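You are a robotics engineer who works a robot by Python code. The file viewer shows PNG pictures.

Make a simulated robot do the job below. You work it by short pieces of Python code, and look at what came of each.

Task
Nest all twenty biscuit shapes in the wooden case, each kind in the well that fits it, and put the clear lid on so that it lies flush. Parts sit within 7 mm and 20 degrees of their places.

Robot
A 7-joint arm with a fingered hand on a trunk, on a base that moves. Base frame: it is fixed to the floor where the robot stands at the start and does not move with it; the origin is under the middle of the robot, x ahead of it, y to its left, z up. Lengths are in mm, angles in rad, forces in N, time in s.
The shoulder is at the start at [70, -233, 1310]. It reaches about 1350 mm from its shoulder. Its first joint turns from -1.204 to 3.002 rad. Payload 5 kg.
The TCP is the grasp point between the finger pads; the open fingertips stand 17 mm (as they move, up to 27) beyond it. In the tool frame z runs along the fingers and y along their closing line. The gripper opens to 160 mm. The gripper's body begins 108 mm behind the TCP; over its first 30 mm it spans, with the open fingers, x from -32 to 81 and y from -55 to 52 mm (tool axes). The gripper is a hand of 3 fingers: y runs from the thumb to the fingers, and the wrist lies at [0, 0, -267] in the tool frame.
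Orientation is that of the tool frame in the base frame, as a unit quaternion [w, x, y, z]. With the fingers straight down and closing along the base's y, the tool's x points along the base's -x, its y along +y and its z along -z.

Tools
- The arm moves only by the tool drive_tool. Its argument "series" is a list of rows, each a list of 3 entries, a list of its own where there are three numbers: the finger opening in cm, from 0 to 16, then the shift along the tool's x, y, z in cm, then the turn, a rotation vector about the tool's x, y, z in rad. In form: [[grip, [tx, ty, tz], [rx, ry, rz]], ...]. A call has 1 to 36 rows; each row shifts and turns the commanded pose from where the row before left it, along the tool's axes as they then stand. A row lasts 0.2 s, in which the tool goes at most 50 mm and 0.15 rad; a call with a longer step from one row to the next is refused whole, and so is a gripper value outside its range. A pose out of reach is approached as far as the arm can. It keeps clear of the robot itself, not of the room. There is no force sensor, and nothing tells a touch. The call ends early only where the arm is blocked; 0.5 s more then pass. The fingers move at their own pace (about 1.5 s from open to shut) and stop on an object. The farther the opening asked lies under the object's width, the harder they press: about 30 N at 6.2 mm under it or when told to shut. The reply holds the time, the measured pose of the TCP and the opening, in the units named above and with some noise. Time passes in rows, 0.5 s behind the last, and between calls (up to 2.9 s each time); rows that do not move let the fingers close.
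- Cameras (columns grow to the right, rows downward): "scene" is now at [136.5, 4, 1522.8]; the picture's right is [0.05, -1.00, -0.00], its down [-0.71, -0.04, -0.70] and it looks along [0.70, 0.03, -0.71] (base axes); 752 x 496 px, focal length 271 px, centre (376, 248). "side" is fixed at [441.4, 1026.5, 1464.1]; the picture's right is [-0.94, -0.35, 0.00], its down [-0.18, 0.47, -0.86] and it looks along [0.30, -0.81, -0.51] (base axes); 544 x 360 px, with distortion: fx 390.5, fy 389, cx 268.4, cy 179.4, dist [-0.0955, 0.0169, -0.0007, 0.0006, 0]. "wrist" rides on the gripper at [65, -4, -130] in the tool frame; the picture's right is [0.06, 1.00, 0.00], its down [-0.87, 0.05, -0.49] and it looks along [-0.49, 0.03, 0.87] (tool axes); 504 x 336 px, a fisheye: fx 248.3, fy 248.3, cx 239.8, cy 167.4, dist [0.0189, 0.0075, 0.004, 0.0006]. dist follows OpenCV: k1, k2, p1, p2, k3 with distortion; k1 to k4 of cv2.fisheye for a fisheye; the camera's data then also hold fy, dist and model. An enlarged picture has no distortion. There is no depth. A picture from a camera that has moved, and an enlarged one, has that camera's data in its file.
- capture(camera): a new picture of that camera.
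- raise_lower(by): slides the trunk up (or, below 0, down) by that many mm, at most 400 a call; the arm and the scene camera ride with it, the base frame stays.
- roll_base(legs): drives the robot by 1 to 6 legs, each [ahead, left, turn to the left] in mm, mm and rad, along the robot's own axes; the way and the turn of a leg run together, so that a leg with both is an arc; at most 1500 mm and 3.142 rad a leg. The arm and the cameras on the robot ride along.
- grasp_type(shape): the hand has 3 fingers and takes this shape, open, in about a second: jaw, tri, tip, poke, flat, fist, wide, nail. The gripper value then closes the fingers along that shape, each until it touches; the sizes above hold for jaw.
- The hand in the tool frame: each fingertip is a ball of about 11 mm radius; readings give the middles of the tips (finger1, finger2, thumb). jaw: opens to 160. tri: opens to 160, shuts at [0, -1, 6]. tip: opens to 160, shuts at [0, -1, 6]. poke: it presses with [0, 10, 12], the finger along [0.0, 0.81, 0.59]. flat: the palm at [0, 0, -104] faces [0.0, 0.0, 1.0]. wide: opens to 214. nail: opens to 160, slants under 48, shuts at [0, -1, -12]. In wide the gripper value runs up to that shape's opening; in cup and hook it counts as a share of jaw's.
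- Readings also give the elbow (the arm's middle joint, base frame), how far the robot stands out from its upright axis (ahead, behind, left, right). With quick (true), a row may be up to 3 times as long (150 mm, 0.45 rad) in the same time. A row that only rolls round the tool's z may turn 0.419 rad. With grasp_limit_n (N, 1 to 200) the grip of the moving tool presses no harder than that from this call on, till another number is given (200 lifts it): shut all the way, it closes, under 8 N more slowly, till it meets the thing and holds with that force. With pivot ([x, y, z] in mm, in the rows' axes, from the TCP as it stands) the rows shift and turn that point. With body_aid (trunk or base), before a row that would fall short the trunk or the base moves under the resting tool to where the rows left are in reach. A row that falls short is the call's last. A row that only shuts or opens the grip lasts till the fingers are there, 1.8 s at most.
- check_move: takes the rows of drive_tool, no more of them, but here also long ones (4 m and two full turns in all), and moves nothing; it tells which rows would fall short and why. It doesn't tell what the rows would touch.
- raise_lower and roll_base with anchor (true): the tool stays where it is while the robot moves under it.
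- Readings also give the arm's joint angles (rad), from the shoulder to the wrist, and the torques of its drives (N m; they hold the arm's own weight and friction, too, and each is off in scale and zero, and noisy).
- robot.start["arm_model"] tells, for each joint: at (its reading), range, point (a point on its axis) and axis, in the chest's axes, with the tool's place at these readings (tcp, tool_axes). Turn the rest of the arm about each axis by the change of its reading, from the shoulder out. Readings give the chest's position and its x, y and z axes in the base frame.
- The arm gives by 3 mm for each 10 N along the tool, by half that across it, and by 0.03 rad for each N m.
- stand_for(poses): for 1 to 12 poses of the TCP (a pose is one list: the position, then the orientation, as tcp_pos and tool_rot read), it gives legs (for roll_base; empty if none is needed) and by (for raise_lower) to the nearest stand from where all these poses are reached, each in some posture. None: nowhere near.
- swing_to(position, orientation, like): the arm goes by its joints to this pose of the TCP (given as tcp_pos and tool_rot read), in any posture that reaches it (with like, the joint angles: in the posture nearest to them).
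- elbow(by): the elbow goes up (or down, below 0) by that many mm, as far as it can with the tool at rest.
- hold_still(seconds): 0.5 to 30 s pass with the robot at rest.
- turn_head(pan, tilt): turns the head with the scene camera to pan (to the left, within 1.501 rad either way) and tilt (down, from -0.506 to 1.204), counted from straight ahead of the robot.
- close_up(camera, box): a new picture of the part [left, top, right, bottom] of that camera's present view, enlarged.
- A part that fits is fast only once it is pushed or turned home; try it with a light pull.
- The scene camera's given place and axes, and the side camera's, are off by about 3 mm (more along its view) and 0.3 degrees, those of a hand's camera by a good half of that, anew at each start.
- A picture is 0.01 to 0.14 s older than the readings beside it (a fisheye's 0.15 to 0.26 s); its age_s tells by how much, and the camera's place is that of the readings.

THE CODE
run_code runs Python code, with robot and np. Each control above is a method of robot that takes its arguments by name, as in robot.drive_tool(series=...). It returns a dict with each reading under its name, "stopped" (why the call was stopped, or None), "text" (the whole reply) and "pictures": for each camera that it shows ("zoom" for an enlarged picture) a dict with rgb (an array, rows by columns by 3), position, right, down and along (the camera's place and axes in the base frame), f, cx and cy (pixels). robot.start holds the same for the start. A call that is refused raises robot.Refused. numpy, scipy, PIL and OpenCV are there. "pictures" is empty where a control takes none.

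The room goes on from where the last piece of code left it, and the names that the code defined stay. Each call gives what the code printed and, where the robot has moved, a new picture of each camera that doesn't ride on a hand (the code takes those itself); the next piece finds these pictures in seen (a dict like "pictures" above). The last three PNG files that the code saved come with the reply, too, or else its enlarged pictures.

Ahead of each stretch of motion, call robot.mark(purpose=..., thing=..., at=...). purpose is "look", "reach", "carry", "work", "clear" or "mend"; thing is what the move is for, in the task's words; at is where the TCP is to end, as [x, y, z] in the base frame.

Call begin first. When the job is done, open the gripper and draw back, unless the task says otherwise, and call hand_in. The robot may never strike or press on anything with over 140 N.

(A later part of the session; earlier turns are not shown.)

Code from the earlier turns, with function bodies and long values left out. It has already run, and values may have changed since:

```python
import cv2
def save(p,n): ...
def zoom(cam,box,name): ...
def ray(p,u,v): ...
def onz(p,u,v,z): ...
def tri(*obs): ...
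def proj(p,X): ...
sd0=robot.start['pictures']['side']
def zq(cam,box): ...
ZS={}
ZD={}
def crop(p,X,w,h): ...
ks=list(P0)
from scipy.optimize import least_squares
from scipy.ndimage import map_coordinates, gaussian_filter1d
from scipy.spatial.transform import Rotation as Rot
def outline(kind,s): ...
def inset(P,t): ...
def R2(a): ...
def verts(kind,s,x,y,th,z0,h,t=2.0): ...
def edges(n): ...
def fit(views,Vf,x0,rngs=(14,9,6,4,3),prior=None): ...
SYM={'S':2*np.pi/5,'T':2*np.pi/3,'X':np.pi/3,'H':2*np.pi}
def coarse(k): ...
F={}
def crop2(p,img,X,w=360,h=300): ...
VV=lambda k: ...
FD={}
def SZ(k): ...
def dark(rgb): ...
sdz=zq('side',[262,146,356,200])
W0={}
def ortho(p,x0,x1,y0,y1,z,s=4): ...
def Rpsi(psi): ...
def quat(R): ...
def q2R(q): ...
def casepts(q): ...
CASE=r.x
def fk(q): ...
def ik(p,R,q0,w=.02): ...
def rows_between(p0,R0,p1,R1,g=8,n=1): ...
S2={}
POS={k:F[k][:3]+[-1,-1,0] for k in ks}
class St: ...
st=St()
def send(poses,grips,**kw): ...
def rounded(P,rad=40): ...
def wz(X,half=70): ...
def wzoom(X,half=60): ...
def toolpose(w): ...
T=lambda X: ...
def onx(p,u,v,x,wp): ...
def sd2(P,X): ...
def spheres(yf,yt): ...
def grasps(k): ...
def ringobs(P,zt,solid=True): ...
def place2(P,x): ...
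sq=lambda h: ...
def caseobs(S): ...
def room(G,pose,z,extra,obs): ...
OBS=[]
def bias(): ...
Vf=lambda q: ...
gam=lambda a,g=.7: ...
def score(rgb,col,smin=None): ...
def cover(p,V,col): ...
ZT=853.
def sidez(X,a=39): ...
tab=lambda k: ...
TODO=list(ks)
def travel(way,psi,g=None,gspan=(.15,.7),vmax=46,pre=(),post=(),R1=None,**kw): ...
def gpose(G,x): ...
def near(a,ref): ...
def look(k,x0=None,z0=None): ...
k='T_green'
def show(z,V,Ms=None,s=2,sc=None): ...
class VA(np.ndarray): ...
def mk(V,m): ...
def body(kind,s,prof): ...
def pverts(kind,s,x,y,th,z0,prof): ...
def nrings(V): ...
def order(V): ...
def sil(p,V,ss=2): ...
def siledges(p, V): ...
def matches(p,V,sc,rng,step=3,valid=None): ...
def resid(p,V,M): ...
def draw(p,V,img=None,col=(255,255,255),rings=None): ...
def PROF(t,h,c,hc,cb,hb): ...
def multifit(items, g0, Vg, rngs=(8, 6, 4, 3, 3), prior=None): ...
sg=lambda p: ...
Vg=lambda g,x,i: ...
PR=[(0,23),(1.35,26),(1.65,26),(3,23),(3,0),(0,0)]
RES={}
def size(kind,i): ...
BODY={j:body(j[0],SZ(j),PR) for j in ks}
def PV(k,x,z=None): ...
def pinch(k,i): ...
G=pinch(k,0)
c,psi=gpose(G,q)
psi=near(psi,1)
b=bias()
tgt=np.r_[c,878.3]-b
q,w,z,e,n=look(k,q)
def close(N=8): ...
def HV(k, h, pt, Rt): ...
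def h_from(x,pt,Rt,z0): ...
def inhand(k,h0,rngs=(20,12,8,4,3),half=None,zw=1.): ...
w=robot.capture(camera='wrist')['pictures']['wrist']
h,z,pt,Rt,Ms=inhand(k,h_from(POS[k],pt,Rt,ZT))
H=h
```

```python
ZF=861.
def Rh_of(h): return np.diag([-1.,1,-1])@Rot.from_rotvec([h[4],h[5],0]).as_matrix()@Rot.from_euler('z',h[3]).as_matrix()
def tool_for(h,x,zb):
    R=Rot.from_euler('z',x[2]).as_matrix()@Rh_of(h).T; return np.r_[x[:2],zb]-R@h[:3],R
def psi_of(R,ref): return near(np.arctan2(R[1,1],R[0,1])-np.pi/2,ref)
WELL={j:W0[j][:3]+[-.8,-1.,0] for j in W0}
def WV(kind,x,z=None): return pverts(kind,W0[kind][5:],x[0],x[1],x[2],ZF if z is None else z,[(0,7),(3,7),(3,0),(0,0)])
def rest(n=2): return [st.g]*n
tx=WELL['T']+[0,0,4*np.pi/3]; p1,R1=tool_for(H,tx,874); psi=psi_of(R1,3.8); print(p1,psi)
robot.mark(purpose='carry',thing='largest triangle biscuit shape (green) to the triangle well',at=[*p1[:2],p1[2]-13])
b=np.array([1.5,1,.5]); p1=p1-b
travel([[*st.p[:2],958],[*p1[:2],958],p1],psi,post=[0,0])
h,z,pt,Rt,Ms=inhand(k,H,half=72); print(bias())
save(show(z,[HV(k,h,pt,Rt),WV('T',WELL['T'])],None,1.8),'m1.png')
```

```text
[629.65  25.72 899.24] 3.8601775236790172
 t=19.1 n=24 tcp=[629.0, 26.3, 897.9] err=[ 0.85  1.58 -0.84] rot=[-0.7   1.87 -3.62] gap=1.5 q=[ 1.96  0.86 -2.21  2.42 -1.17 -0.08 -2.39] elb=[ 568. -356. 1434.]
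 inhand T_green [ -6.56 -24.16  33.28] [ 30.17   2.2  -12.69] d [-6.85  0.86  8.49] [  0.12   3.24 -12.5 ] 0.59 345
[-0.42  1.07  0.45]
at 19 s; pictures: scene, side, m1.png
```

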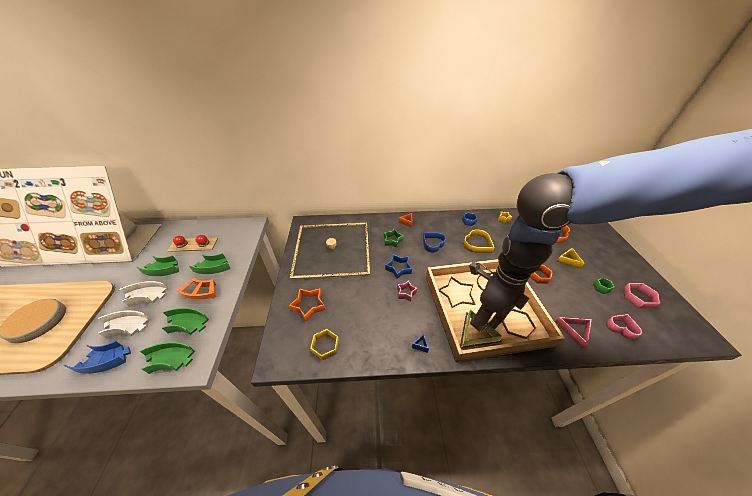

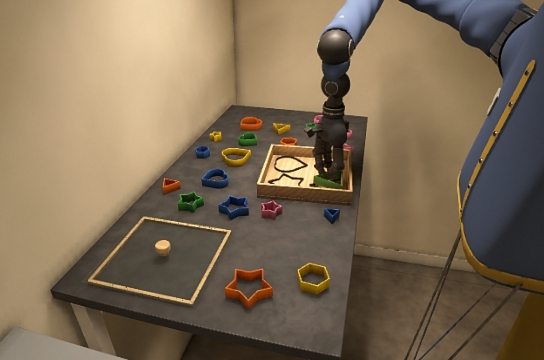

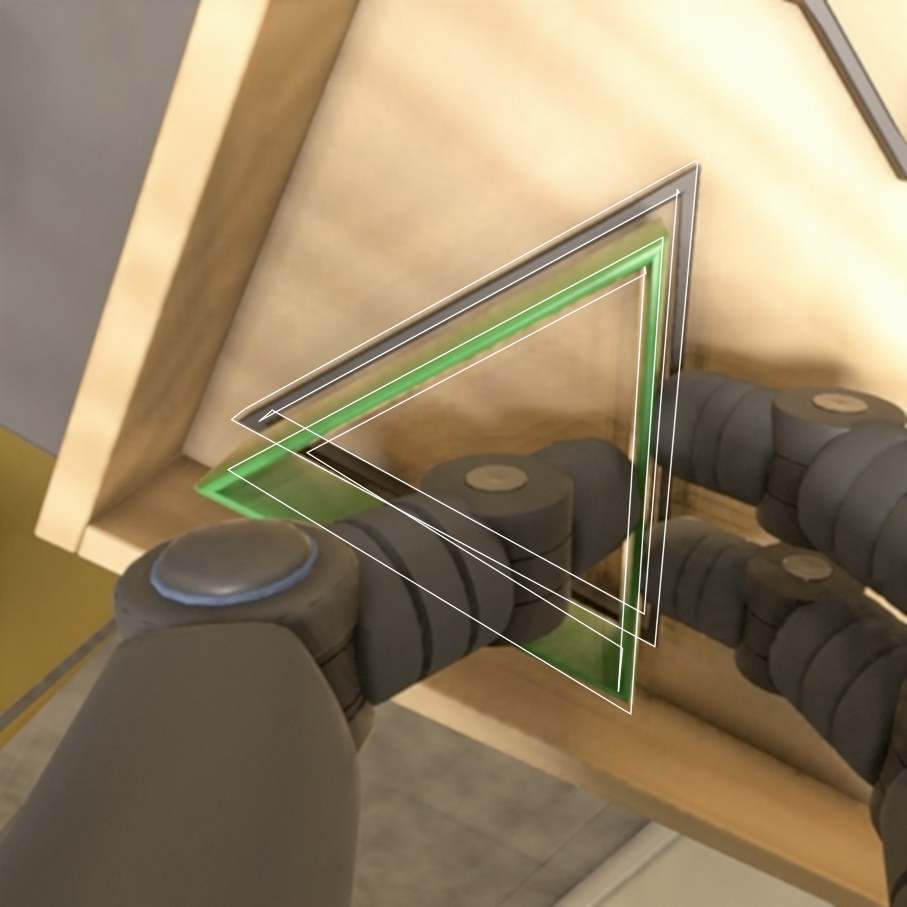

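```python
def tris(V):
    m=V.m; V=np.asarray(V); n=len(V)//m; idx=np.arange(m)[:,None]*n+np.arange(n)[None]
    A=V[idx];B=np.roll(A,-1,1);C=np.roll(A,-1,0);D=np.roll(B,-1,0)
    return np.concatenate([np.stack([A,B,D],2).reshape(-1,3,3),np.stack([A,D,C],2).reshape(-1,3,3)])
def hidden(o,X,T,eps=.6):
    d=X-o; L=np.linalg.norm(d,axis=1); d=d/L[:,None]; e1=T[:,1]-T[:,0];e2=T[:,2]-T[:,0];s=o-T[:,0]
    n=np.cross(e1,e2); qv=np.cross(s,e1); pv=np.cross(e2,s); det=-(d@n.T); det[np.abs(det)<1e-12]=1e-12
    u=(d@pv.T)/det; v=(d@qv.T)/det; t=(e2*qv).sum(1)[None]/det
    return ((u>=0)&(v>=0)&(u+v<=1)&(t>0)&(t<L[:,None]-eps)).any(1)
def handspheres(pt,Rt):
    f=np.array(st.r['fingertips']); S=spheres(f[:2,1].mean(),-f[2,1]); ex=[]
    for i,(x,y) in zip((10,21,32),((15,44),(-15,44),(0,-44))):
        for s in np.linspace(0,1,6): ex.append([*(S[i,:3]*(1-s)+s*np.array([x,y,-104])),16 if i<30 else 17.5])
    S=np.vstack([S,ex]); S[:,3]+=np.where(np.isin(np.arange(len(S)),[0,1,11,12,22,23]),1.2,3.)
    return np.c_[S[:,:3]@Rt.T+pt,S[:,3]]
def CV(): return pverts('Q',None,*CASE[:3],853,[(0,45),(8,45),(8,0),(0,0)])
_outline=outline
def outline(kind,s): return sq(133.) if kind=='Q' else _outline(kind,s)
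def samples(p,V,occ,S,step=3):
    E=siledges(p,V); A=np.asarray(V); uv=proj(p,A); I=[];T=[]
    for a,b in E:
        k=int(min(np.linalg.norm(uv[a]-uv[b]),900)/step+.5)
        for t in (np.arange(k)+.5)/max(k,1): I.append((a,b));T.append(t)
    I=np.array(I);T=np.array(T)[:,None]; X=A[I[:,0]]*(1-T)+A[I[:,1]]*T; o=np.array(p['position']); q=proj(p,X); Hh,W=p['rgb'].shape[:2]
    d=proj(p,X+.001*(A[I[:,1]]-A[I[:,0]]))-q; d/=np.linalg.norm(d,axis=1)[:,None]; N=np.c_[-d[:,1],d[:,0]]
    ok=(q[:,0]>5)&(q[:,0]<W-6)&(q[:,1]>5)&(q[:,1]<Hh-6)&~hidden(o,X,tris(V))
    N3=N[:,:1]*np.array(p['right'])+N[:,1:]*np.array(p['down']); px=((X-o)@np.array(p['along']))[:,None]/p['f']
    if occ:
        TT=np.concatenate([tris(v) for v in occ])
        for sgn in(-2,2): ok&=~hidden(o,X+sgn*px*N3,TT,2.5)
    if S is not None:
        d=X-o;L=np.linalg.norm(d,axis=1);d/=L[:,None]; c=S[:,:3]-o; t=d@c.T; ok&=~(((c*c).sum(1)[None]-t*t<S[:,3]**2)&(t<L[:,None]+6)).any(1)
    return I[ok],T[ok],q[ok],N[ok]
def grads(p,sig=.8):
    im=cv2.GaussianBlur((p['rgb'].astype(np.float32)/255)**.6,(0,0),sig); lum=im.mean(2,keepdims=True); im=lum+2.2*(im-lum)
    return np.gradient(im,axis=1),np.gradient(im,axis=0)
def gn(Gd,q,N):
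    sh=q.shape[:-1]; mx=np.ascontiguousarray(q[...,0].reshape(-1,sh[-1]),np.float32); my=np.ascontiguousarray(q[...,1].reshape(-1,sh[-1]),np.float32)
    gx=cv2.remap(Gd[0],mx,my,cv2.INTER_LINEAR).reshape(*sh,3); gy=cv2.remap(Gd[1],mx,my,cv2.INTER_LINEAR).reshape(*sh,3)
    return np.linalg.norm(gx*N[...,:1]+gy*N[...,1:],axis=-1)
def pts(V,M): V=np.asarray(V); return V[M[0][:,0]]*(1-M[1])+V[M[0][:,1]]*M[1]
def efit(p,Vf,x0,occ=(),S=None,search=None,prior=None,rngs=(3,2.5,2)):
    x=np.array(x0,float); Gd=grads(p); occ=list(occ)
    if search:
        M=samples(p,Vf(x),occ,S,4); G2=grads(p,1.1); J=[]
        for i,(r_,s_) in search.items():
            y=x.copy();y[i]+=s_; J.append(((proj(p,pts(Vf(y),M))-M[2])*M[3]).sum(1))
        grid=np.stack(np.meshgrid(*[np.arange(-round(r_/s_),round(r_/s_)+1) for r_,s_ in search.values()],indexing='ij'),-1).reshape(-1,len(J))
        ss=np.arange(-60,60.01,.5); E=np.tanh(gn(G2,M[2][None]+ss[:,None,None]*M[3][None],M[3][None])/.05)
        off=np.clip(np.round((grid@np.array(J)+60)*2).astype(int),0,len(ss)-1); en=E[off,np.arange(off.shape[1])[None]].mean(1)
        for (i,(r_,s_)),gi in zip(search.items(),grid[en.argmax()]): x[i]+=gi*s_
    for rng in rngs:
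        I,T,q,N=samples(p,Vf(x),occ,S); s=np.arange(-rng-.5,rng+.51,.25); g=gn(Gd,q[None]+s[:,None,None]*N[None],N[None]).T
        g=gaussian_filter1d(g,1.5,axis=1,mode='nearest')
        pk=np.zeros_like(g); pk[:,1:-1]=g[:,1:-1]*(g[:,1:-1]>g[:,:-2])*(g[:,1:-1]>=g[:,2:]); k=(pk*(1-.4*(s/rng)**2)).argmax(1); r=np.arange(len(k)); ok=pk[r,k]>.015
        k=np.clip(k,1,len(s)-2); y0,y1,y2=g[r,k-1],g[r,k],g[r,k+1]; off=s[k]+.25*np.clip(.5*(y0-y2)/(y0-2*y1+y2-1e-12),-1,1); wt=np.sqrt(np.tanh(y1/.06))[ok]
        M=(I[ok],T[ok],(q+off[:,None]*N)[ok],N[ok])
        rr=least_squares(lambda y:np.r_[wt*resid(p,Vf(y),M),prior(y) if prior else []],x,loss='cauchy',f_scale=.8,x_scale='jac',max_nfev=20); x=rr.x
    e=np.abs(resid(p,Vf(x),M)); return x,(round(float(np.median(e)),2),round(float((e<1.2).sum()/len(q)),2),len(q)),M
S=handspheres(pt,Rt); hp=lambda h0:(lambda h:np.r_[(h[2]-h0[2])*4,(h[4:]-h0[4:])*150])
h,info,M1=efit(z,lambda h:HV(k,h,pt,Rt),H,S=S,search={0:(3,.25),1:(3,.25),3:(.04,.008)},prior=hp(H)); print(h[:3],np.degrees(h[3:]),H[:3],np.degrees(H[3:]),info)
xw,info,M2=efit(z,lambda x:WV('T',x,x[3]),[*WELL['T'],ZF],occ=[HV(k,h,pt,Rt),CV()],S=S,search={0:(5,.25),1:(5,.25),2:(.02,.005)},prior=lambda x:[(x[3]-ZF)*2]); print(xw,WELL['T'],np.degrees(xw[2]),info)
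def show(z,V,Ms=None,s=2,g=.8):
    p=dict(z); p.update(rgb=cv2.resize(gam(z['rgb'],g),None,fx=s,fy=s,interpolation=cv2.INTER_CUBIC),f=z['f']*s,cx=(z['cx']+.5)*s-.5,cy=(z['cy']+.5)*s-.5); img=p['rgb'].copy()
    for i,(v,M) in enumerate(zip(V,Ms)):
        for a in proj(p,pts(v,M)): cv2.circle(img,tuple(np.round(a*16).astype(int)),14,[(255,255,255),(255,0,0),(0,255,255),(255,0,255)][i%4],-1,cv2.LINE_AA,4)
    return img
save(show(z,[HV(k,h,pt,Rt),WV('T',xw,xw[3])],[M1,M2],1.8),'m1.png')
```

```text
[  0.37 -25.36  24.77] [30.02 -1.66 -1.07] [  0.29 -25.02  24.79] [30.05 -1.04 -0.19] (0.26, 0.88, 343)
[613.92  43.43   0.2  860.79] [613.76  44.45   0.2 ] 11.317319964871203 (0.19, 0.96, 291)
at 19 s; pictures: m1.png
```

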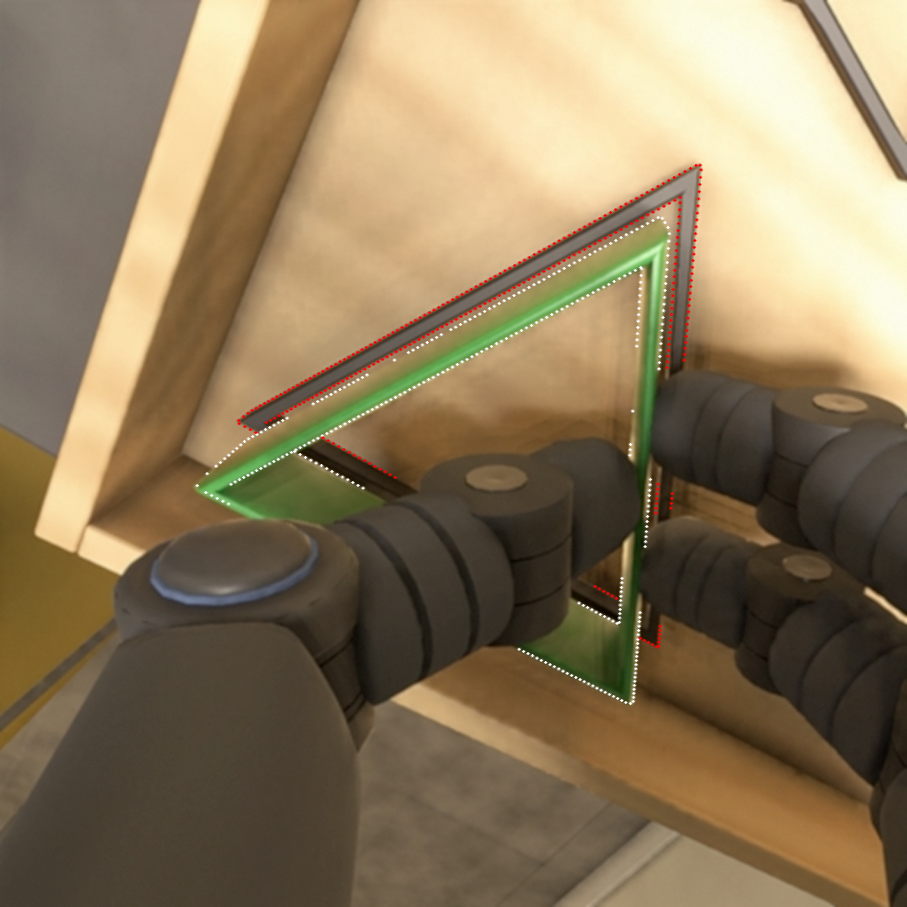

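```python
def held_world(h,pt,Rt):
    R=Rt@Rh_of(h); return pt+Rt@h[:3],np.arctan2(R[1,0]-R[0,1],R[0,0]+R[1,1]),R
def wrap(a,per): return (a+per/2)%per-per/2
def offset(k,h,pt,Rt,x):
    P,yaw,R=held_world(h,pt,Rt); V=np.asarray(HV(k,h,pt,Rt)); n=len(V)//6; zb=V[5*n:,2]
    d=x[:2]-P[:2]; dth=wrap(x[2]-yaw,SYM[k[0]]); print(f' offset {d} {np.degrees(dth):.2f}deg bottom z {P[2]:.1f} ({zb.min():.1f}..{zb.max():.1f})')
    return d,dth,P,zb.min()
def nudge(d,dth,dz,P,pt,post=2,lead=True,nd=None,grip=None):
    # shift the held piece by d, turn it about its own centre, and lower it
    off=np.r_[R2(dth)@(pt-P)[:2]-(pt-P)[:2]+d,0]; R1=Rot.from_euler('z',dth).as_matrix()@st.R; p0=st.p.copy()
    nd=nd or int(np.clip(np.ceil(abs(dz)/4.5),1,6)); poses=[]
    if lead: poses.append((p0+off+[0,0,0],R1))
    poses+=[(p0+off+[0,0,dz*(i+1)/nd],R1) for i in range(nd)]; poses+=[poses[-1]]*post; st.psi+=dth
    return send(poses,[st.g]*len(poses))
NEST={j:[] for j in 'SHTX'}
def measure(k,H0,search=True,name='m1.png',s=1.4):
    kind=k[0]; w=robot.capture(camera='wrist')['pictures']['wrist']; pt,Rt=toolpose(w)
    Vh=np.asarray(HV(k,H0,pt,Rt)); prev=NEST[kind][-1] if NEST[kind] else None
    Vt=np.asarray(PV(prev,POS[prev],ZF) if prev else WV(kind,WELL[kind])); uv=proj(w,np.vstack([Vh,Vt])); c=(uv.min(0)+uv.max(0))/2; a=max(24,(uv.max(0)-uv.min(0)).max()/2+12)
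    z=zq('wrist',[max(0,c[0]-a),max(0,c[1]-a),min(504,c[0]+a),min(336,c[1]+a)]); S=handspheres(pt,Rt)
    h,i1,M1=efit(z,lambda h:HV(k,h,pt,Rt),H0,S=S,search={0:(2,.2),1:(2,.2),3:(.04,.008)} if search else None,prior=hp(H0))
    occ=[HV(k,h,pt,Rt),CV()]; sr={0:(3.5,.2),1:(3.5,.2),2:(.03,.006)}
    if prev: Vf=lambda x:PV(prev,x,x[3]); x0=POS[prev]; occ+=[PV(j,POS[j],ZF) for j in NEST[kind][:-1]]
    else: Vf=lambda x:WV(kind,x,x[3]); x0=WELL[kind]
    x,i2,M2=efit(z,Vf,[*x0,ZF],occ=occ,S=S,search=sr,prior=lambda x:[(x[3]-ZF)*4])
    print(' held',h[:3],np.degrees(h[3:]),'d',h[:3]-H0[:3],np.degrees(h[3:]-H0[3:]),i1,'\n target',x,'d',x[:2]-x0[:2],np.degrees(x[2]-x0[2]).round(2),i2)
    if name: save(show(z,[HV(k,h,pt,Rt),Vf(x)],[M1,M2],s),name)
    d,dth,P,zl=offset(k,h,pt,Rt,x)
    return dict(h=h,x=x,d=d,dth=dth,P=P,zl=zl,pt=pt,Rt=Rt,z=z,i1=i1,i2=i2)
H=h; WELL['T']=xw[:3].copy(); m=measure(k,H,name=None)
nudge(m['d'],m['dth'],(m['x'][3]+7+1.5)-m['zl'],m['P'],m['pt'],lead=False)
m=measure(k,m['h'])
```

```text
held [  0.26 -25.31  24.84] [30.   -1.68 -1.36] d [-0.11  0.05  0.07] [-0.02 -0.02 -0.29] (0.22, 0.94, 434) 
 target [613.9   43.41   0.2  860.76] d [-0.02 -0.02] -0.0 (0.27, 0.95, 368)
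 offset [ 2.68 -1.6 ] 0.33deg bottom z 874.4 (872.2..876.1)
 t=19.8 n=3 tcp=[630.7, 23.9, 895.3] err=[-0.24  0.69 -0.54] rot=[ 0.45  4.45 -0.46] gap=1.5 q=[ 1.95  0.86 -2.21  2.41 -1.16 -0.08 -2.41] elb=[ 567. -353. 1433.]
 held [  0.36 -25.34  24.64] [30.02 -1.77 -1.23] d [ 0.1  -0.02 -0.2 ] [ 0.02 -0.09  0.13] (0.24, 0.94, 451) 
 target [615.79  44.51   0.2  860.74] d [1.87 1.08] 0.08 (0.31, 0.97, 349)
 offset [ 0.04 -0.16] -0.16deg bottom z 871.9 (869.7..873.7)
at 20 s; pictures: scene, side, m1.png
```

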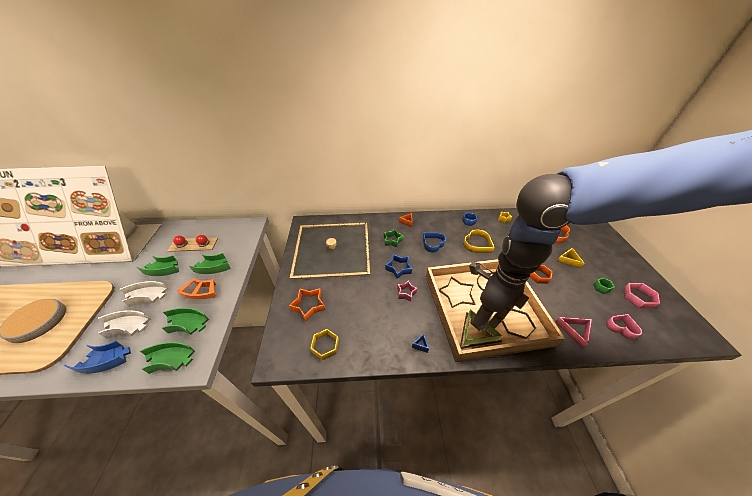

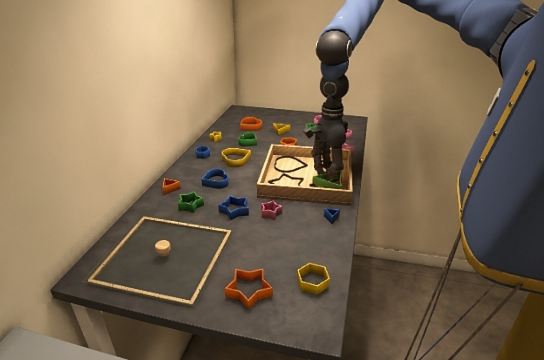

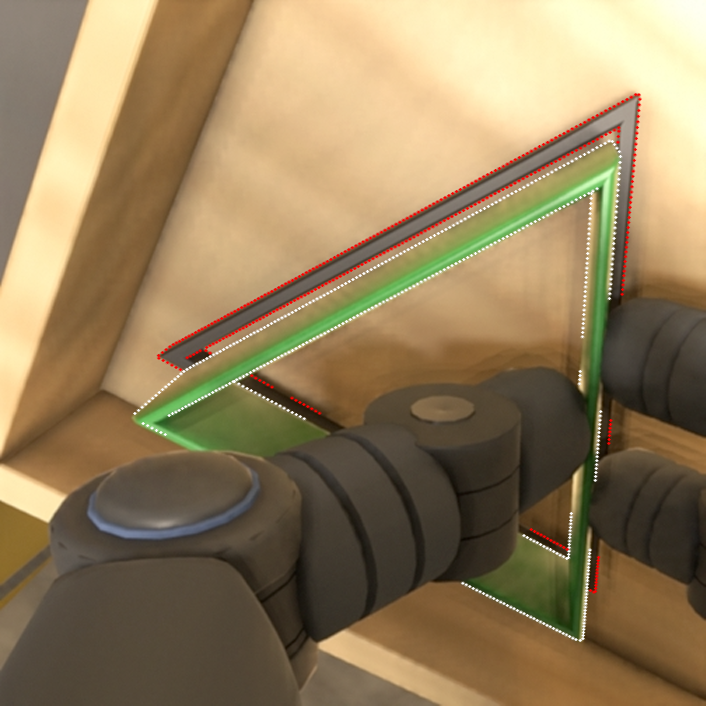

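```python
nudge(m['d']*.5,m['dth']*.5,(m['x'][3]+0.0)-m['zl'],m['P'],m['pt'],lead=False)
m=measure(k,m['h'],s=1.1)
```

```text
t=20.7 n=4 tcp=[631.0, 24.0, 886.8] err=[ 0.07  0.89 -0.06] rot=[-1.41  3.74  0.97] gap=1.5 q=[ 1.94  0.86 -2.21  2.41 -1.16 -0.1  -2.41] elb=[ 571. -356. 1422.]
 held [  0.25 -25.31  24.47] [29.85 -1.83 -1.63] d [-0.11  0.02 -0.17] [-0.17 -0.06 -0.4 ] (0.22, 0.91, 439) 
 target [615.46  42.14   0.2  859.48] d [ 1.54 -1.3 ] 0.14 (0.3, 0.99, 327)
 offset [0.46 0.18] 0.03deg bottom z 862.6 (860.1..864.5)
at 21 s; pictures: scene, side, m1.png
```

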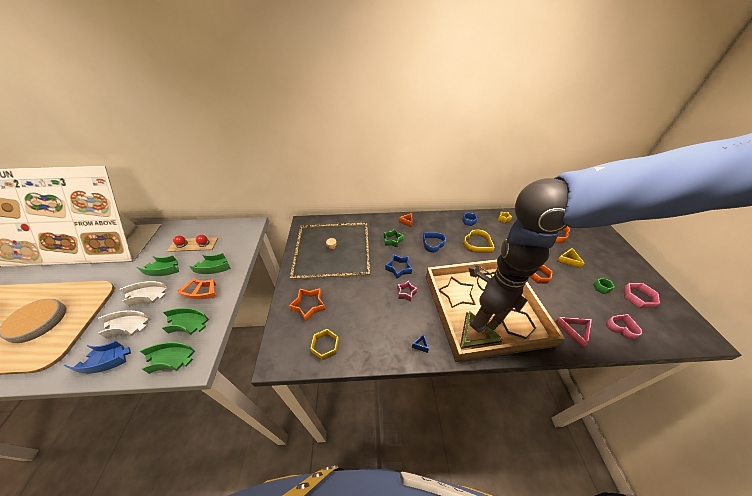

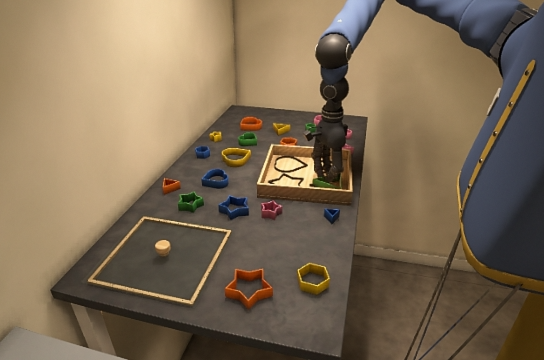

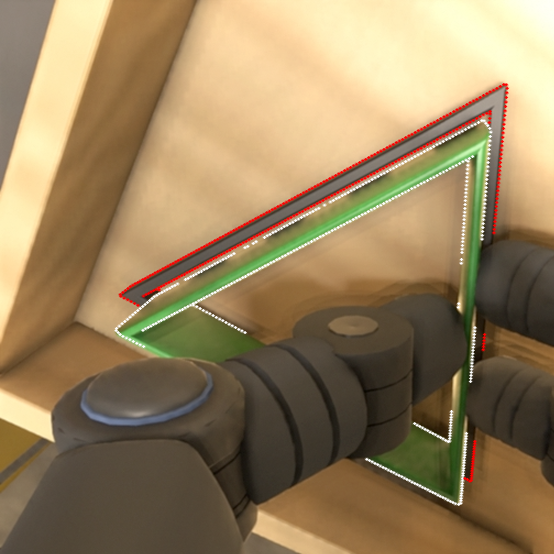

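```python
WSUM={j:[] for j in 'SHTX'}; WELL['T']=np.array([614.6,43.5,np.radians(11.3)])
def release(k,gap,up=40,n0=2):
    robot.mark(purpose='clear',thing=NAME(k),at=list(st.p+[0,0,up])); g=round(gap/10,2)
    poses=[(st.p,st.R)]*n0+[(st.p+[0,0,up*f],st.R) for f in (.15,.5,.85,1)]+[(st.p+[0,0,up],st.R)]
    return send(poses,[g]*len(poses))
def NAME(k): return f"{k[2:]} {dict(S='star',H='heart',T='triangle',X='hexagon')[k[0]]} biscuit shape"
def verify(k,x0,name='m1.png',s=1.2):
    kind=k[0]; w=robot.capture(camera='wrist')['pictures']['wrist']; pt,Rt=toolpose(w)
    uv=proj(w,np.vstack([np.asarray(WV(kind,WELL[kind])),np.asarray(PV(k,x0,ZF))])); c=(uv.min(0)+uv.max(0))/2; a=(uv.max(0)-uv.min(0)).max()/2+8
    z=zq('wrist',[max(0,c[0]-a),max(0,c[1]-a),min(504,c[0]+a),min(336,c[1]+a)]); S=handspheres(pt,Rt)
    others=[PV(j,POS[j],ZF) for j in NEST[kind] if j!=k]
    xw,i2,M2=efit(z,lambda x:WV(kind,x,x[3]),[*WELL[kind],ZF],occ=others+[PV(k,x0,ZF),CV()],S=S,search={0:(3.5,.2),1:(3.5,.2)},prior=lambda x:[(x[3]-ZF)*3,(x[2]-WELL[kind][2])*200])
    sh=np.r_[xw[:2]-WELL[kind][:2],0]; others=[PV(j,POS[j]+sh,xw[3]) for j in NEST[kind] if j!=k]
    x,i1,M1=efit(z,lambda x:PV(k,x,x[3]),[*(x0+sh),xw[3]],occ=others+[WV(kind,xw,xw[3]),CV()],S=S,search={0:(2.5,.2),1:(2.5,.2),2:(.06,.01)},prior=lambda x:[(x[3]-xw[3])*1.])
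    print(' well',xw,i2,'\n piece-well',x[:2]-xw[:2],np.degrees(wrap(x[2]-xw[2],SYM[kind])).round(2),'dz',round(x[3]-xw[3],2),i1)
    if name: save(show(z,[PV(k,x,x[3]),WV(kind,xw,xw[3])],[M1,M2],s),name)
    POS[k]=x[:3]-sh
    if k not in NEST[kind]: NEST[kind].append(k)
    if k in TODO: TODO.remove(k)
    return z
release(k,12); z=verify(k,WELL['T'])
u,v=proj(sd0,st.p)[0]; zz=zq('side',[u-24,v-14,u+24,v+18]); u,v=proj(seen['scene'],st.p)[0]; z2=zq('scene',[u-30,v-20,u+30,v+20])
save(np.hstack([cv2.resize(gam(zz['rgb'],.55),(752,496)),gam(z2['rgb'],.55)]),'m2.png')
```

```text
t=23.3 n=7 tcp=[633.1, 26.1, 927.0] err=[2.17 2.99 0.14] rot=[0.46 4.45 0.97] gap=11.7 q=[ 2.    0.87 -2.18  2.43 -1.19 -0.02 -2.39] elb=[ 561. -360. 1453.]
 well [616.49  44.82   0.2  861.13] (0.34, 0.99, 524) 
 piece-well [2.18 1.17] 0.11 dz 0.86 (0.41, 0.67, 473)
at 23 s; pictures: scene, side, m1.png, m2.png
```

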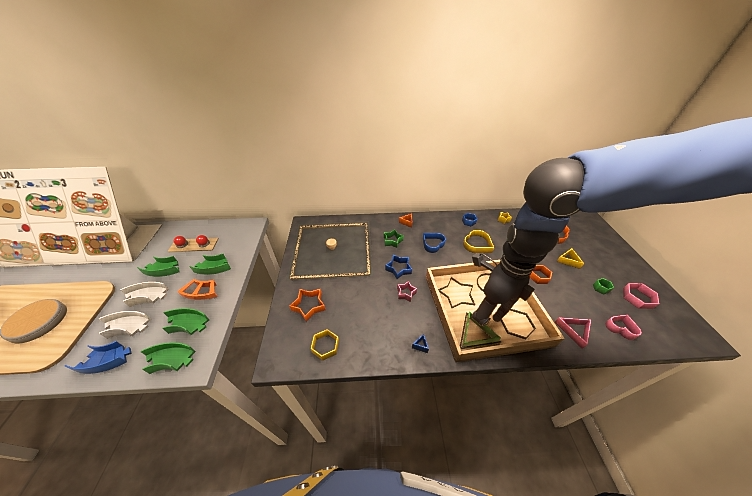

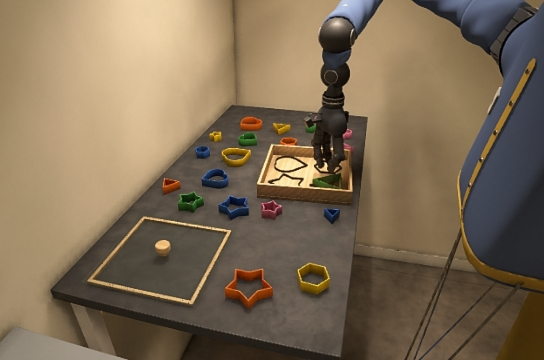

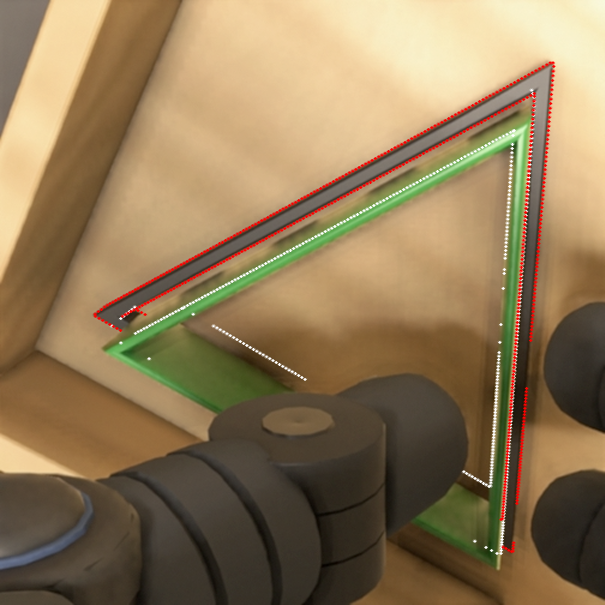

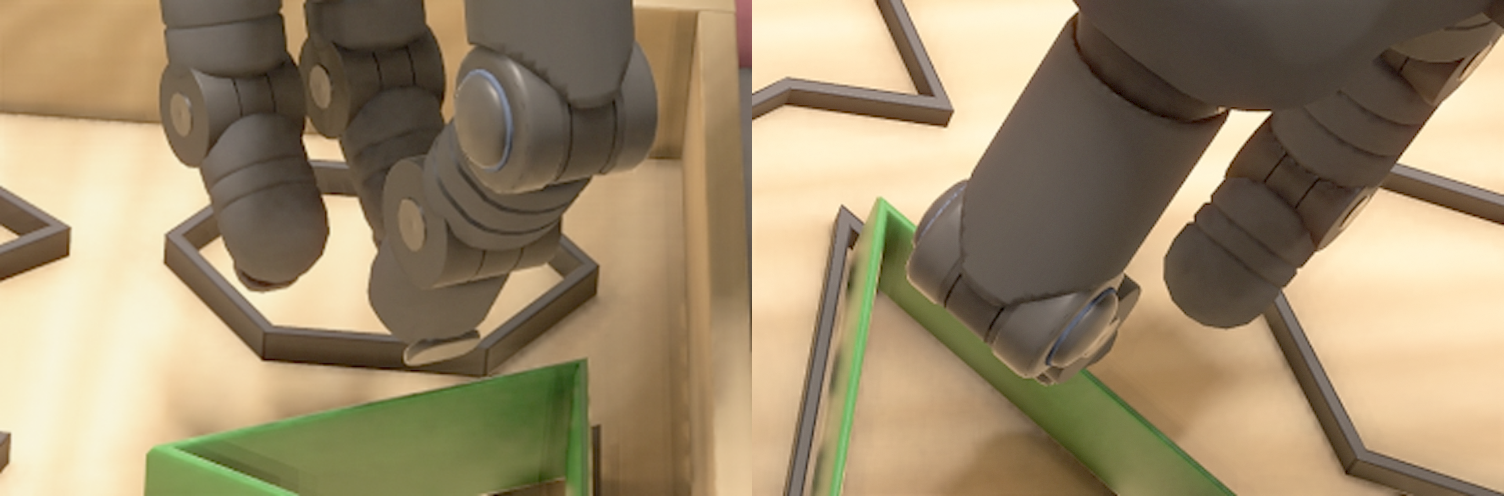

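```python
def visible(p,X,TT,S):
    o=np.array(p['position']); q=proj(p,X); Hh,W=p['rgb'].shape[:2]; ok=(q[:,0]>5)&(q[:,0]<W-6)&(q[:,1]>5)&(q[:,1]<Hh-6)&~hidden(o,X,TT)
    if S is not None:
        d=X-o;L=np.linalg.norm(d,axis=1);d/=L[:,None]; c=S[:,:3]-o; t=d@c.T; ok&=~(((c*c).sum(1)[None]-t*t<S[:,3]**2)&(t<L[:,None]+6)).any(1)
    return ok
def band(V,ds=2.):
    A=np.asarray(V); n=len(A)//6; out=[]
    for i in range(n):
        j=(i+1)%n; k_=max(1,int(np.linalg.norm(A[i]-A[j])/ds))
        for t in (np.arange(k_)+.5)/k_:
            for r0,r1,f in((0,1,.45),(1,2,.5),(2,3,.55),(3,4,.15)):
                wv=np.zeros(len(A)); wv[[r0*n+i,r0*n+j,r1*n+i,r1*n+j]]=[(1-f)*(1-t),(1-f)*t,f*(1-t),f*t]; out.append(wv)
    return np.array(out)
def cscore(rgb,col):
    im=cv2.GaussianBlur(rgb.astype(np.float32)/255,(0,0),.7); S=im.sum(2)+.03; R,G,B=[im[...,i]/S for i in range(3)]; c=lambda a,lo,hi:np.clip((a-lo)/(hi-lo),0,1)
    if col=='green': return c(G-R,-.01,.06)*c(G-B,.0,.05)
    if col=='blue': return c(B-R,.0,.08)*c(B-G,-.02,.03)
    if col=='pink': return c(R-G,.05,.11)*c(B-G,-.05,-.015)
    hue=(G-B)/(R-B+1e-3); sat=(R-B)/(R+1e-3)
    if col=='yellow': return c(sat,.45,.62)*c(hue,.58,.70)*c(-hue,-1.15,-1.)
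    if col=='orange': return c(sat,.50,.68)*c(-hue,-.60,-.50)*c(hue,.08,.2)
def csearch(p,Vf,x0,col,occ,S,search):
    x=np.array(x0,float); V=Vf(x); sc=cscore(p['rgb'],col); Wb=band(V); TT=np.concatenate([tris(v) for v in [V]+list(occ)]); Wb=Wb[visible(p,Wb@np.asarray(V),TT,S)]
    M=samples(p,V,list(occ),S,4); m=sil(p,V); N=M[3].copy(); g=lambda w:map_coordinates(m,[(w[:,1]+.5)*2-.5,(w[:,0]+.5)*2-.5],order=0)
    A,B=g(M[2]+1.5*N),g(M[2]-1.5*N); N[A>B]*=-1; ok=A!=B; pxmm=p['f']/np.linalg.norm(np.asarray(V).mean(0)-p['position'])
    f=lambda y:np.vstack([proj(p,Wb@np.asarray(Vf(y))),(proj(p,pts(Vf(y),M))+max(2,.6*pxmm)*N)[ok]]); q0=f(x); J=[]
    for i,(r_,s_) in search.items(): y=x.copy();y[i]+=s_; J.append(f(y)-q0)
    grid=np.stack(np.meshgrid(*[np.arange(-round(r_/s_),round(r_/s_)+1) for r_,s_ in search.values()],indexing='ij'),-1).reshape(-1,len(J))
    wt=np.r_[np.full(len(Wb),1/len(Wb)),np.full(ok.sum(),-1/ok.sum())].astype(np.float32); J=np.array(J,np.float32).reshape(len(J),-1); en=[]
    for a in range(0,len(grid),4000):
        Q=(grid[a:a+4000].astype(np.float32)@J+q0.ravel().astype(np.float32)).reshape(-1,len(q0),2); en.append(cv2.remap(sc,Q,None,cv2.INTER_LINEAR)@wt)
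    en=np.concatenate(en); best=grid[en>en.max()-.015].mean(0)
    for (i,(r_,s_)),gi in zip(search.items(),best): x[i]+=gi*s_
    return x,round(float(en.max()),2)
def pfit(p,Vf,x0,col,occ=(),S=None,search=None,prior=None):
    x,en=csearch(p,Vf,x0,col,occ,S,search); x2,info,M=efit(p,Vf,x,occ,S,None,prior,rngs=(2.5,2,2))
    return x2,info+(en,np.round(x2[:2]-x[:2],2).tolist()),M
def measure(k,H0,name='m1.png',s=1.2,wide=1):
    kind=k[0]; w=robot.capture(camera='wrist')['pictures']['wrist']; pt,Rt=toolpose(w)
    Vh=np.asarray(HV(k,H0,pt,Rt)); prev=NEST[kind][-1] if NEST[kind] else None
    Vt=np.asarray(PV(prev,POS[prev],ZF) if prev else WV(kind,WELL[kind])); uv=proj(w,np.vstack([Vh,Vt,np.asarray(WV(kind,WELL[kind]))])); c=(uv.min(0)+uv.max(0))/2; a=max(24,(uv.max(0)-uv.min(0)).max()/2+6)
    z=zq('wrist',[max(0,c[0]-a),max(0,c[1]-a),min(504,c[0]+a),min(336,c[1]+a)]); S=handspheres(pt,Rt)
    h,i1,M1=pfit(z,lambda h:HV(k,h,pt,Rt),H0,k[2:],S=S,search={0:(2*wide,.2*wide),1:(2*wide,.2*wide),3:(.04*wide,.008*wide)},prior=hp(H0))
    Vh=HV(k,h,pt,Rt); nest=[PV(j,POS[j],ZF) for j in NEST[kind]]
    xw,i3,M3=efit(z,lambda x:WV(kind,x,x[3]),[*WELL[kind],ZF],occ=[Vh,CV()]+nest,S=S,search={0:(4,.2),1:(4,.2),2:(.015,.005)},prior=lambda x:[(x[3]-ZF)*3,(x[2]-WELL[kind][2])*100])
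    sh=np.r_[xw[:2]-WELL[kind][:2],xw[2]-WELL[kind][2]]; Vs=[Vh,WV(kind,xw,xw[3])]; Ms=[M1,M3]; x=xw; i2=i3
    print(' held',h[:3],np.degrees(h[3:]),'d',h[:3]-H0[:3],np.degrees(h[3:]-H0[3:]),i1,'\n well',xw,'d',sh[:2],np.degrees(sh[2]).round(2),i3)
    if prev:
        x0=POS[prev]+sh; occ=[Vh,CV(),Vs[1]]+[PV(j,POS[j]+sh,xw[3]) for j in NEST[kind][:-1]]
        x,i2,M2=pfit(z,lambda x:PV(prev,x,x[3]),[*x0,xw[3]],prev[2:],occ=occ,S=S,search={0:(2,.2),1:(2,.2),2:(.04,.008)},prior=lambda x:[(x[3]-xw[3])*6])
        print(' prev d',x[:2]-x0[:2],np.degrees(x[2]-x0[2]).round(2),round(x[3]-xw[3],2),i2); Vs.append(PV(prev,x,x[3]));Ms.append(M2)
    if name: save(show(z,Vs,Ms,s),name)
    d,dth,P,zl=offset(k,h,pt,Rt,x)
    return dict(h=h,x=x,xw=xw,d=d,dth=dth,P=P,zl=zl,pt=pt,Rt=Rt,z=z,i1=i1,i2=i2,i3=i3,sh=sh)
def verify(k,x0,name='m1.png',s=1.):
    kind=k[0]; w=robot.capture(camera='wrist')['pictures']['wrist']; pt,Rt=toolpose(w)
    uv=proj(w,np.vstack([np.asarray(WV(kind,WELL[kind])),np.asarray(PV(k,x0,ZF))])); c=(uv.min(0)+uv.max(0))/2; a=(uv.max(0)-uv.min(0)).max()/2+8
    z=zq('wrist',[max(0,c[0]-a),max(0,c[1]-a),min(504,c[0]+a),min(336,c[1]+a)]); S=handspheres(pt,Rt)
    others=[PV(j,POS[j],ZF) for j in NEST[kind] if j!=k]
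    xw,i2,M2=efit(z,lambda x:WV(kind,x,x[3]),[*WELL[kind],ZF],occ=others+[PV(k,x0,ZF),CV()],S=S,search={0:(4,.2),1:(4,.2)},prior=lambda x:[(x[3]-ZF)*3,(x[2]-WELL[kind][2])*100])
    sh=np.r_[xw[:3]-WELL[kind]]; others=[PV(j,POS[j]+sh,xw[3]) for j in NEST[kind] if j!=k]
    x,i1,M1=pfit(z,lambda x:PV(k,x,x[3]),[*(x0+sh),xw[3]],k[2:],occ=others+[WV(kind,xw,xw[3]),CV()],S=S,search={0:(2.5,.2),1:(2.5,.2),2:(.06,.01)},prior=lambda x:[(x[3]-xw[3])*3.])
    print(' well',xw,i2,'\n piece-well',x[:2]-xw[:2],np.degrees(wrap(x[2]-xw[2],SYM[kind])).round(2),'dz',round(x[3]-xw[3],2),i1)
    if name: save(show(z,[PV(k,x,x[3]),WV(kind,xw,xw[3])],[M1,M2],s),name)
    POS[k]=x[:3]-sh
    if k not in NEST[kind]: NEST[kind].append(k)
    if k in TODO: TODO.remove(k)
    return z,i1
z,_=verify(k,WELL['T'],s=1.4)
```

```text
well [616.49  44.82   0.2  861.13] (0.35, 0.99, 524) 
 piece-well [ 0.32 -0.45] 0.21 dz 0.59 (0.44, 0.68, 587, 0.75, [0.48, 0.07])
at 23 s; pictures: m1.png
```

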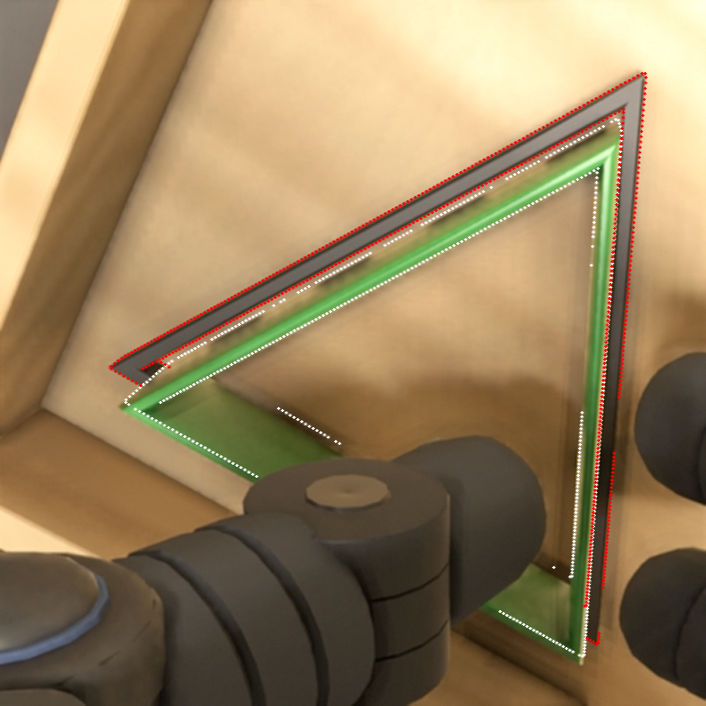

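```python
def PV6(k,x):
    R=Rot.from_rotvec([x[4],x[5],0]).as_matrix()@Rot.from_euler('z',x[2]).as_matrix(); return mk(BODY[k]@R.T+[x[0],x[1],x[3]],6)
w=robot.capture(camera='wrist')['pictures']['wrist']; pt,Rt=toolpose(w); S=handspheres(pt,Rt); xw=np.array([616.49,44.82,.1975,861.13])
x,en=csearch(z,lambda x:PV6(k,x),[*xw,0,0],'green',[WV('T',xw,xw[3]),CV()],S,{0:(2,.4),1:(2,.4),3:(4,1),4:(.06,.02),5:(.06,.02)}); print(x[:4]-xw,np.degrees(x[4:]),en)
x,i1,M1=efit(z,lambda x:PV6(k,x),x,[WV('T',xw,xw[3]),CV()],S); print(x[:4]-xw,np.degrees(x[4:]),i1)
u,v=proj(seen['scene'],[614,44,875])[0]; z2=zq('scene',[u-36,v-24,u+36,v+24])
save(np.hstack([show(z,[PV6(k,x)],[M1],1.6),cv2.resize(gam(z2['rgb'][:,110:606],.8),(806,806),interpolation=cv2.INTER_CUBIC)]),'m1.png')
```

```text
[-1.2  -0.4   0.    1.33] [0.   2.67] 0.84
[-0.13 -0.47  0.01  3.27] [-0.7   1.57] (0.25, 0.89, 596)
at 23 s; pictures: m1.png
```

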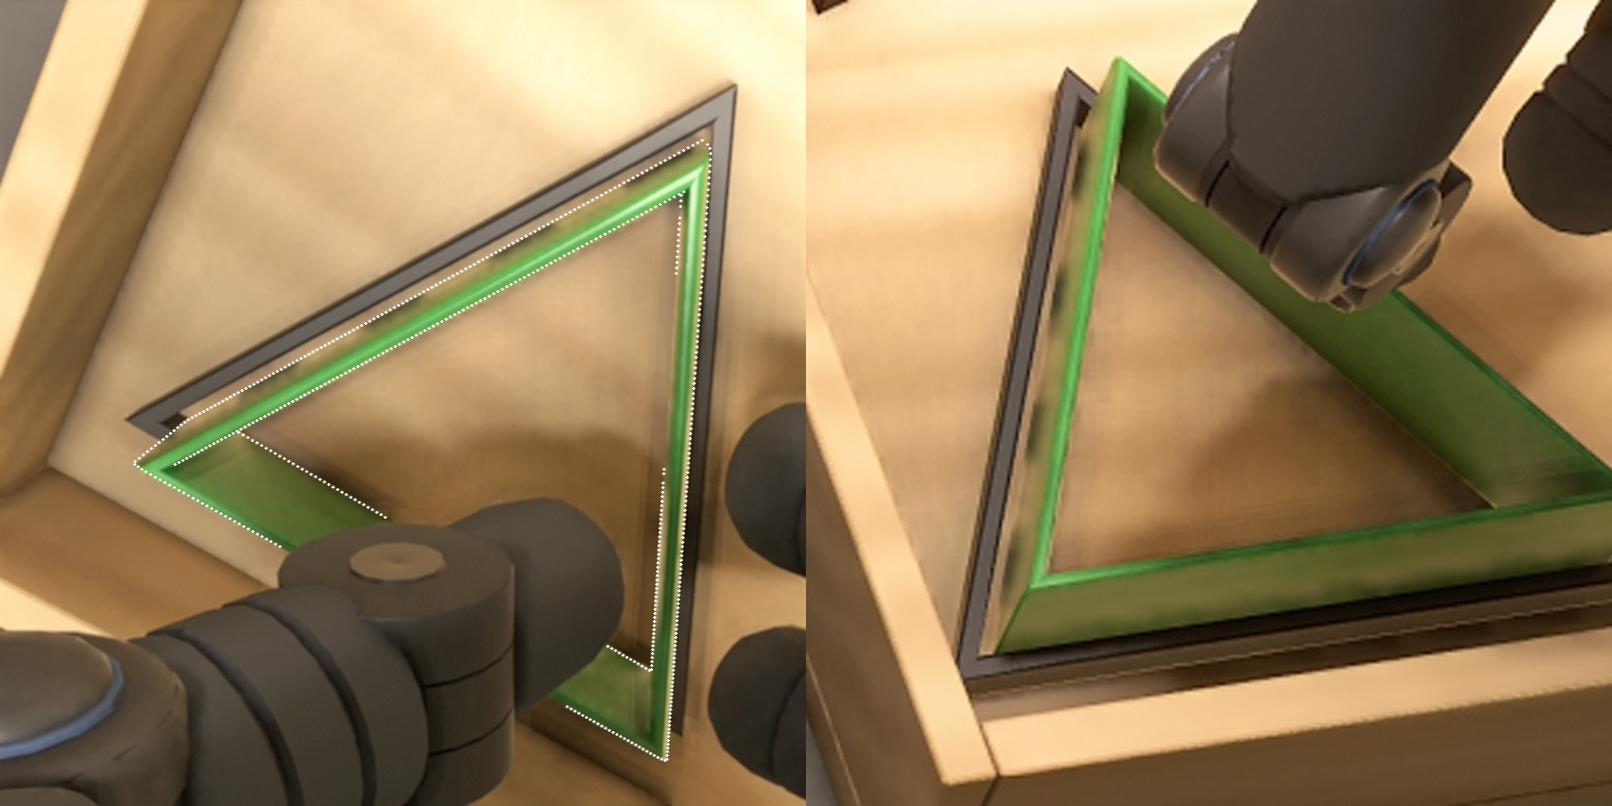

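```python
def register(p,kind,occ,S,rng=6):
    x,i,M=efit(p,lambda x:WV(kind,x),WELL[kind],occ=occ,S=S,search={0:(rng,.25),1:(rng,.25)},prior=lambda x:[(x[2]-WELL[kind][2])*300])
    p=dict(p); p['position']=np.array(p['position'])-np.r_[x[:2]-WELL[kind][:2],0]; return p,x,i
def jfit(ps,Vf,x0,occ,S,prior=None):
    x=np.array(x0,float)
    for it in range(3):
        Ms=[efit(p,lambda y:Vf(x),[0.],occ,S,rngs=(3 if it==0 else 2,),prior=lambda y:y)[2] for p in ps]
        r=least_squares(lambda y:np.concatenate([resid(p,Vf(y),M) for p,M in zip(ps,Ms)]+([prior(y)] if prior else [])),x,loss='cauchy',f_scale=.8,x_scale='jac'); x=r.x
    return x,[round(float(np.median(np.abs(resid(p,Vf(x),M)))),2) for p,M in zip(ps,Ms)],Ms
z3=sidez([614,44,875],30); occ=[PV(k,WELL['T'],ZF+1),CV()]
ps=[]
for p_ in (z,z2,z3):
    p_,x_,i_=register(p_,'T',occ,S); print(x_,i_); ps.append(p_)
for dz in (0,3):
    x,e,Ms=jfit(ps,lambda x:PV6(k,x),[*WELL['T'],ZF+dz,0,0],[WV('T',WELL['T']),CV()],S); print(x[:3]-WELL['T'],x[3]-ZF,np.degrees(x[4:]),e)
save(np.hstack([show(ps[1],[PV6(k,x)],[Ms[1]],1.3)[:640],np.pad(show(ps[2],[PV6(k,x)],[Ms[2]],1.5),((0,120),(0,0),(0,0)))[:640]]),'m1.png')
```

```text
[616.49  44.81   0.2 ] (0.34, 0.99, 524)
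[613.52  44.47   0.2 ] (0.22, 0.92, 544)
[611.17  43.36   0.2 ] (0.26, 0.86, 124)
[-0.22 -0.72  0.  ] 0.041235424247929586 [-0.44 -0.09] [0.91, 0.32, 0.65]
[-0.45 -0.57  0.  ] 2.363861575497026 [-0.6   1.98] [0.44, 0.53, 1.2]
at 23 s; pictures: m1.png
```

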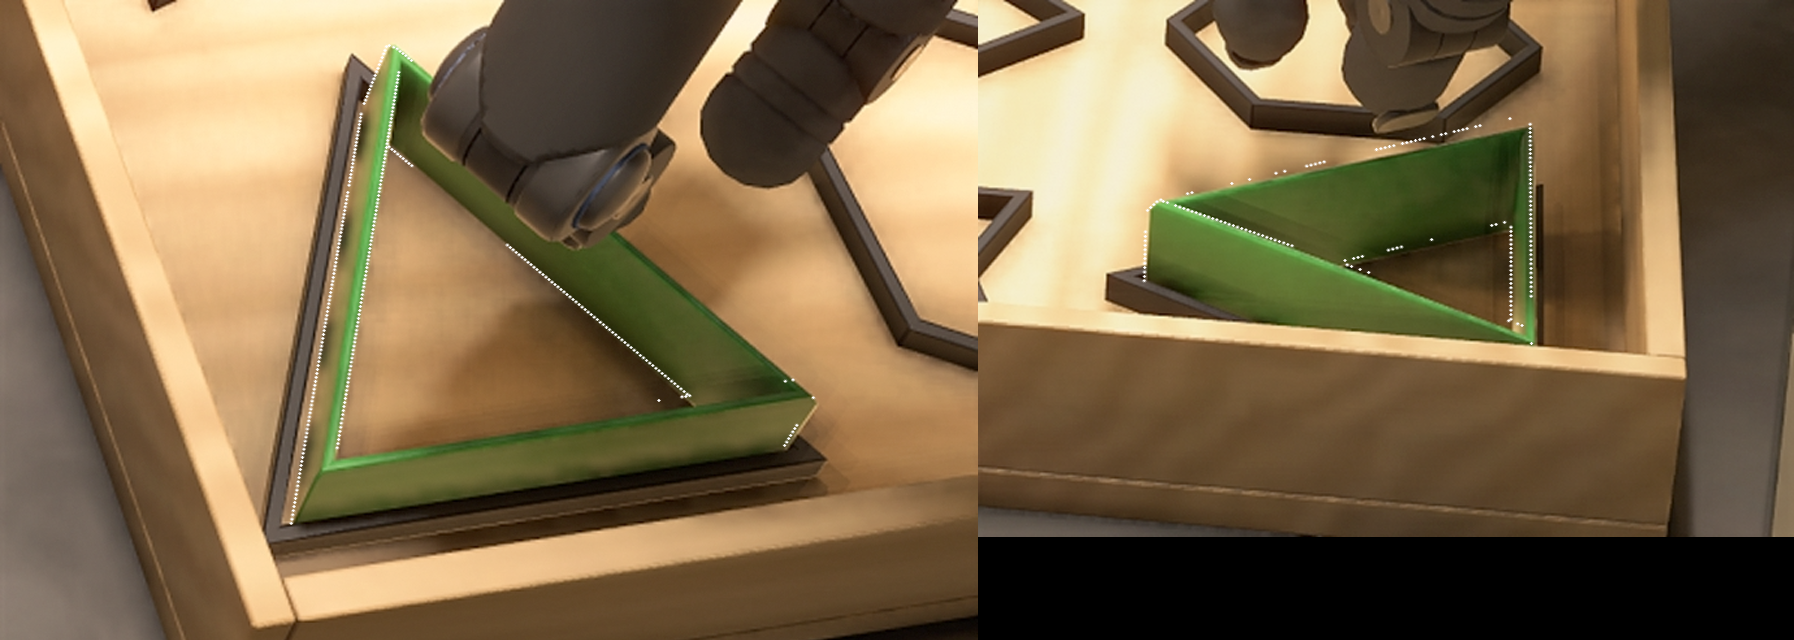

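```python
for j in 'SHTX':
    _,x_,i_=register(sdz,j,[CV()],None,8); print(j,x_,x_[:2]-W0[j][:2],i_)
_,x_,_=register(sdz,'X',[CV()],None,8); offX=x_[:2]-W0['X'][:2]
_,x_,_=register(sdz,'T',[CV()],None,8); SOFF=np.r_[x_[:2]-WELL['T'][:2],0]
p3=dict(z3); p3['position']=z3['position']-SOFF; ps[2]=p3
for sel in ([1,2],[0,1,2]):
  for dz in (0,3):
    x,e,Ms=jfit([ps[i] for i in sel],lambda x:PV6(k,x),[*WELL['T'],ZF+dz,0,0],[WV('T',WELL['T']),CV()],S); print(sel,x[:3]-WELL['T'],round(x[3]-ZF,2),np.degrees(x[4:]),e)
x=np.r_[WELL['T']+[-.2,-.7,0],ZF,0,0]
im=[cv2.resize(draw(p_,WV('T',WELL['T']),draw(p_,PV6(k,x)),(255,0,0)),None,fx=s_,fy=s_,interpolation=cv2.INTER_CUBIC) for p_,s_ in ((ps[1],1.3),(p3,1.8))]
save(np.hstack([im[0][:640],im[1][:640]]),'m1.png')
```

```text
S [738.5   69.51   0.2 ] [-4.09 -1.32] (0.25, 1.0, 196)
H [778.96 -47.14  -2.94] [-4.01 -1.07] (0.28, 0.98, 298)
T [611.06  43.55   0.2 ] [-3.49 -1.9 ] (0.18, 1.0, 187)
X [647.7  -73.83   0.2 ] [-3.4  -1.62] (0.24, 1.0, 243)
[1, 2] [-1.13 -0.26  0.  ] 0.91 [-0.15  0.65] [0.37, 0.39]
[1, 2] [-0.91 -0.33  0.  ] 2.32 [-0.9  -0.24] [0.32, 0.55]
[0, 1, 2] [-0.15 -0.75  0.  ] 0.09 [-0.53 -0.23] [0.91, 0.36, 0.52]
[0, 1, 2] [-0.46 -0.57  0.  ] 2.34 [-0.61  1.97] [0.46, 0.52, 1.14]
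at 23 s; pictures: m1.png
```

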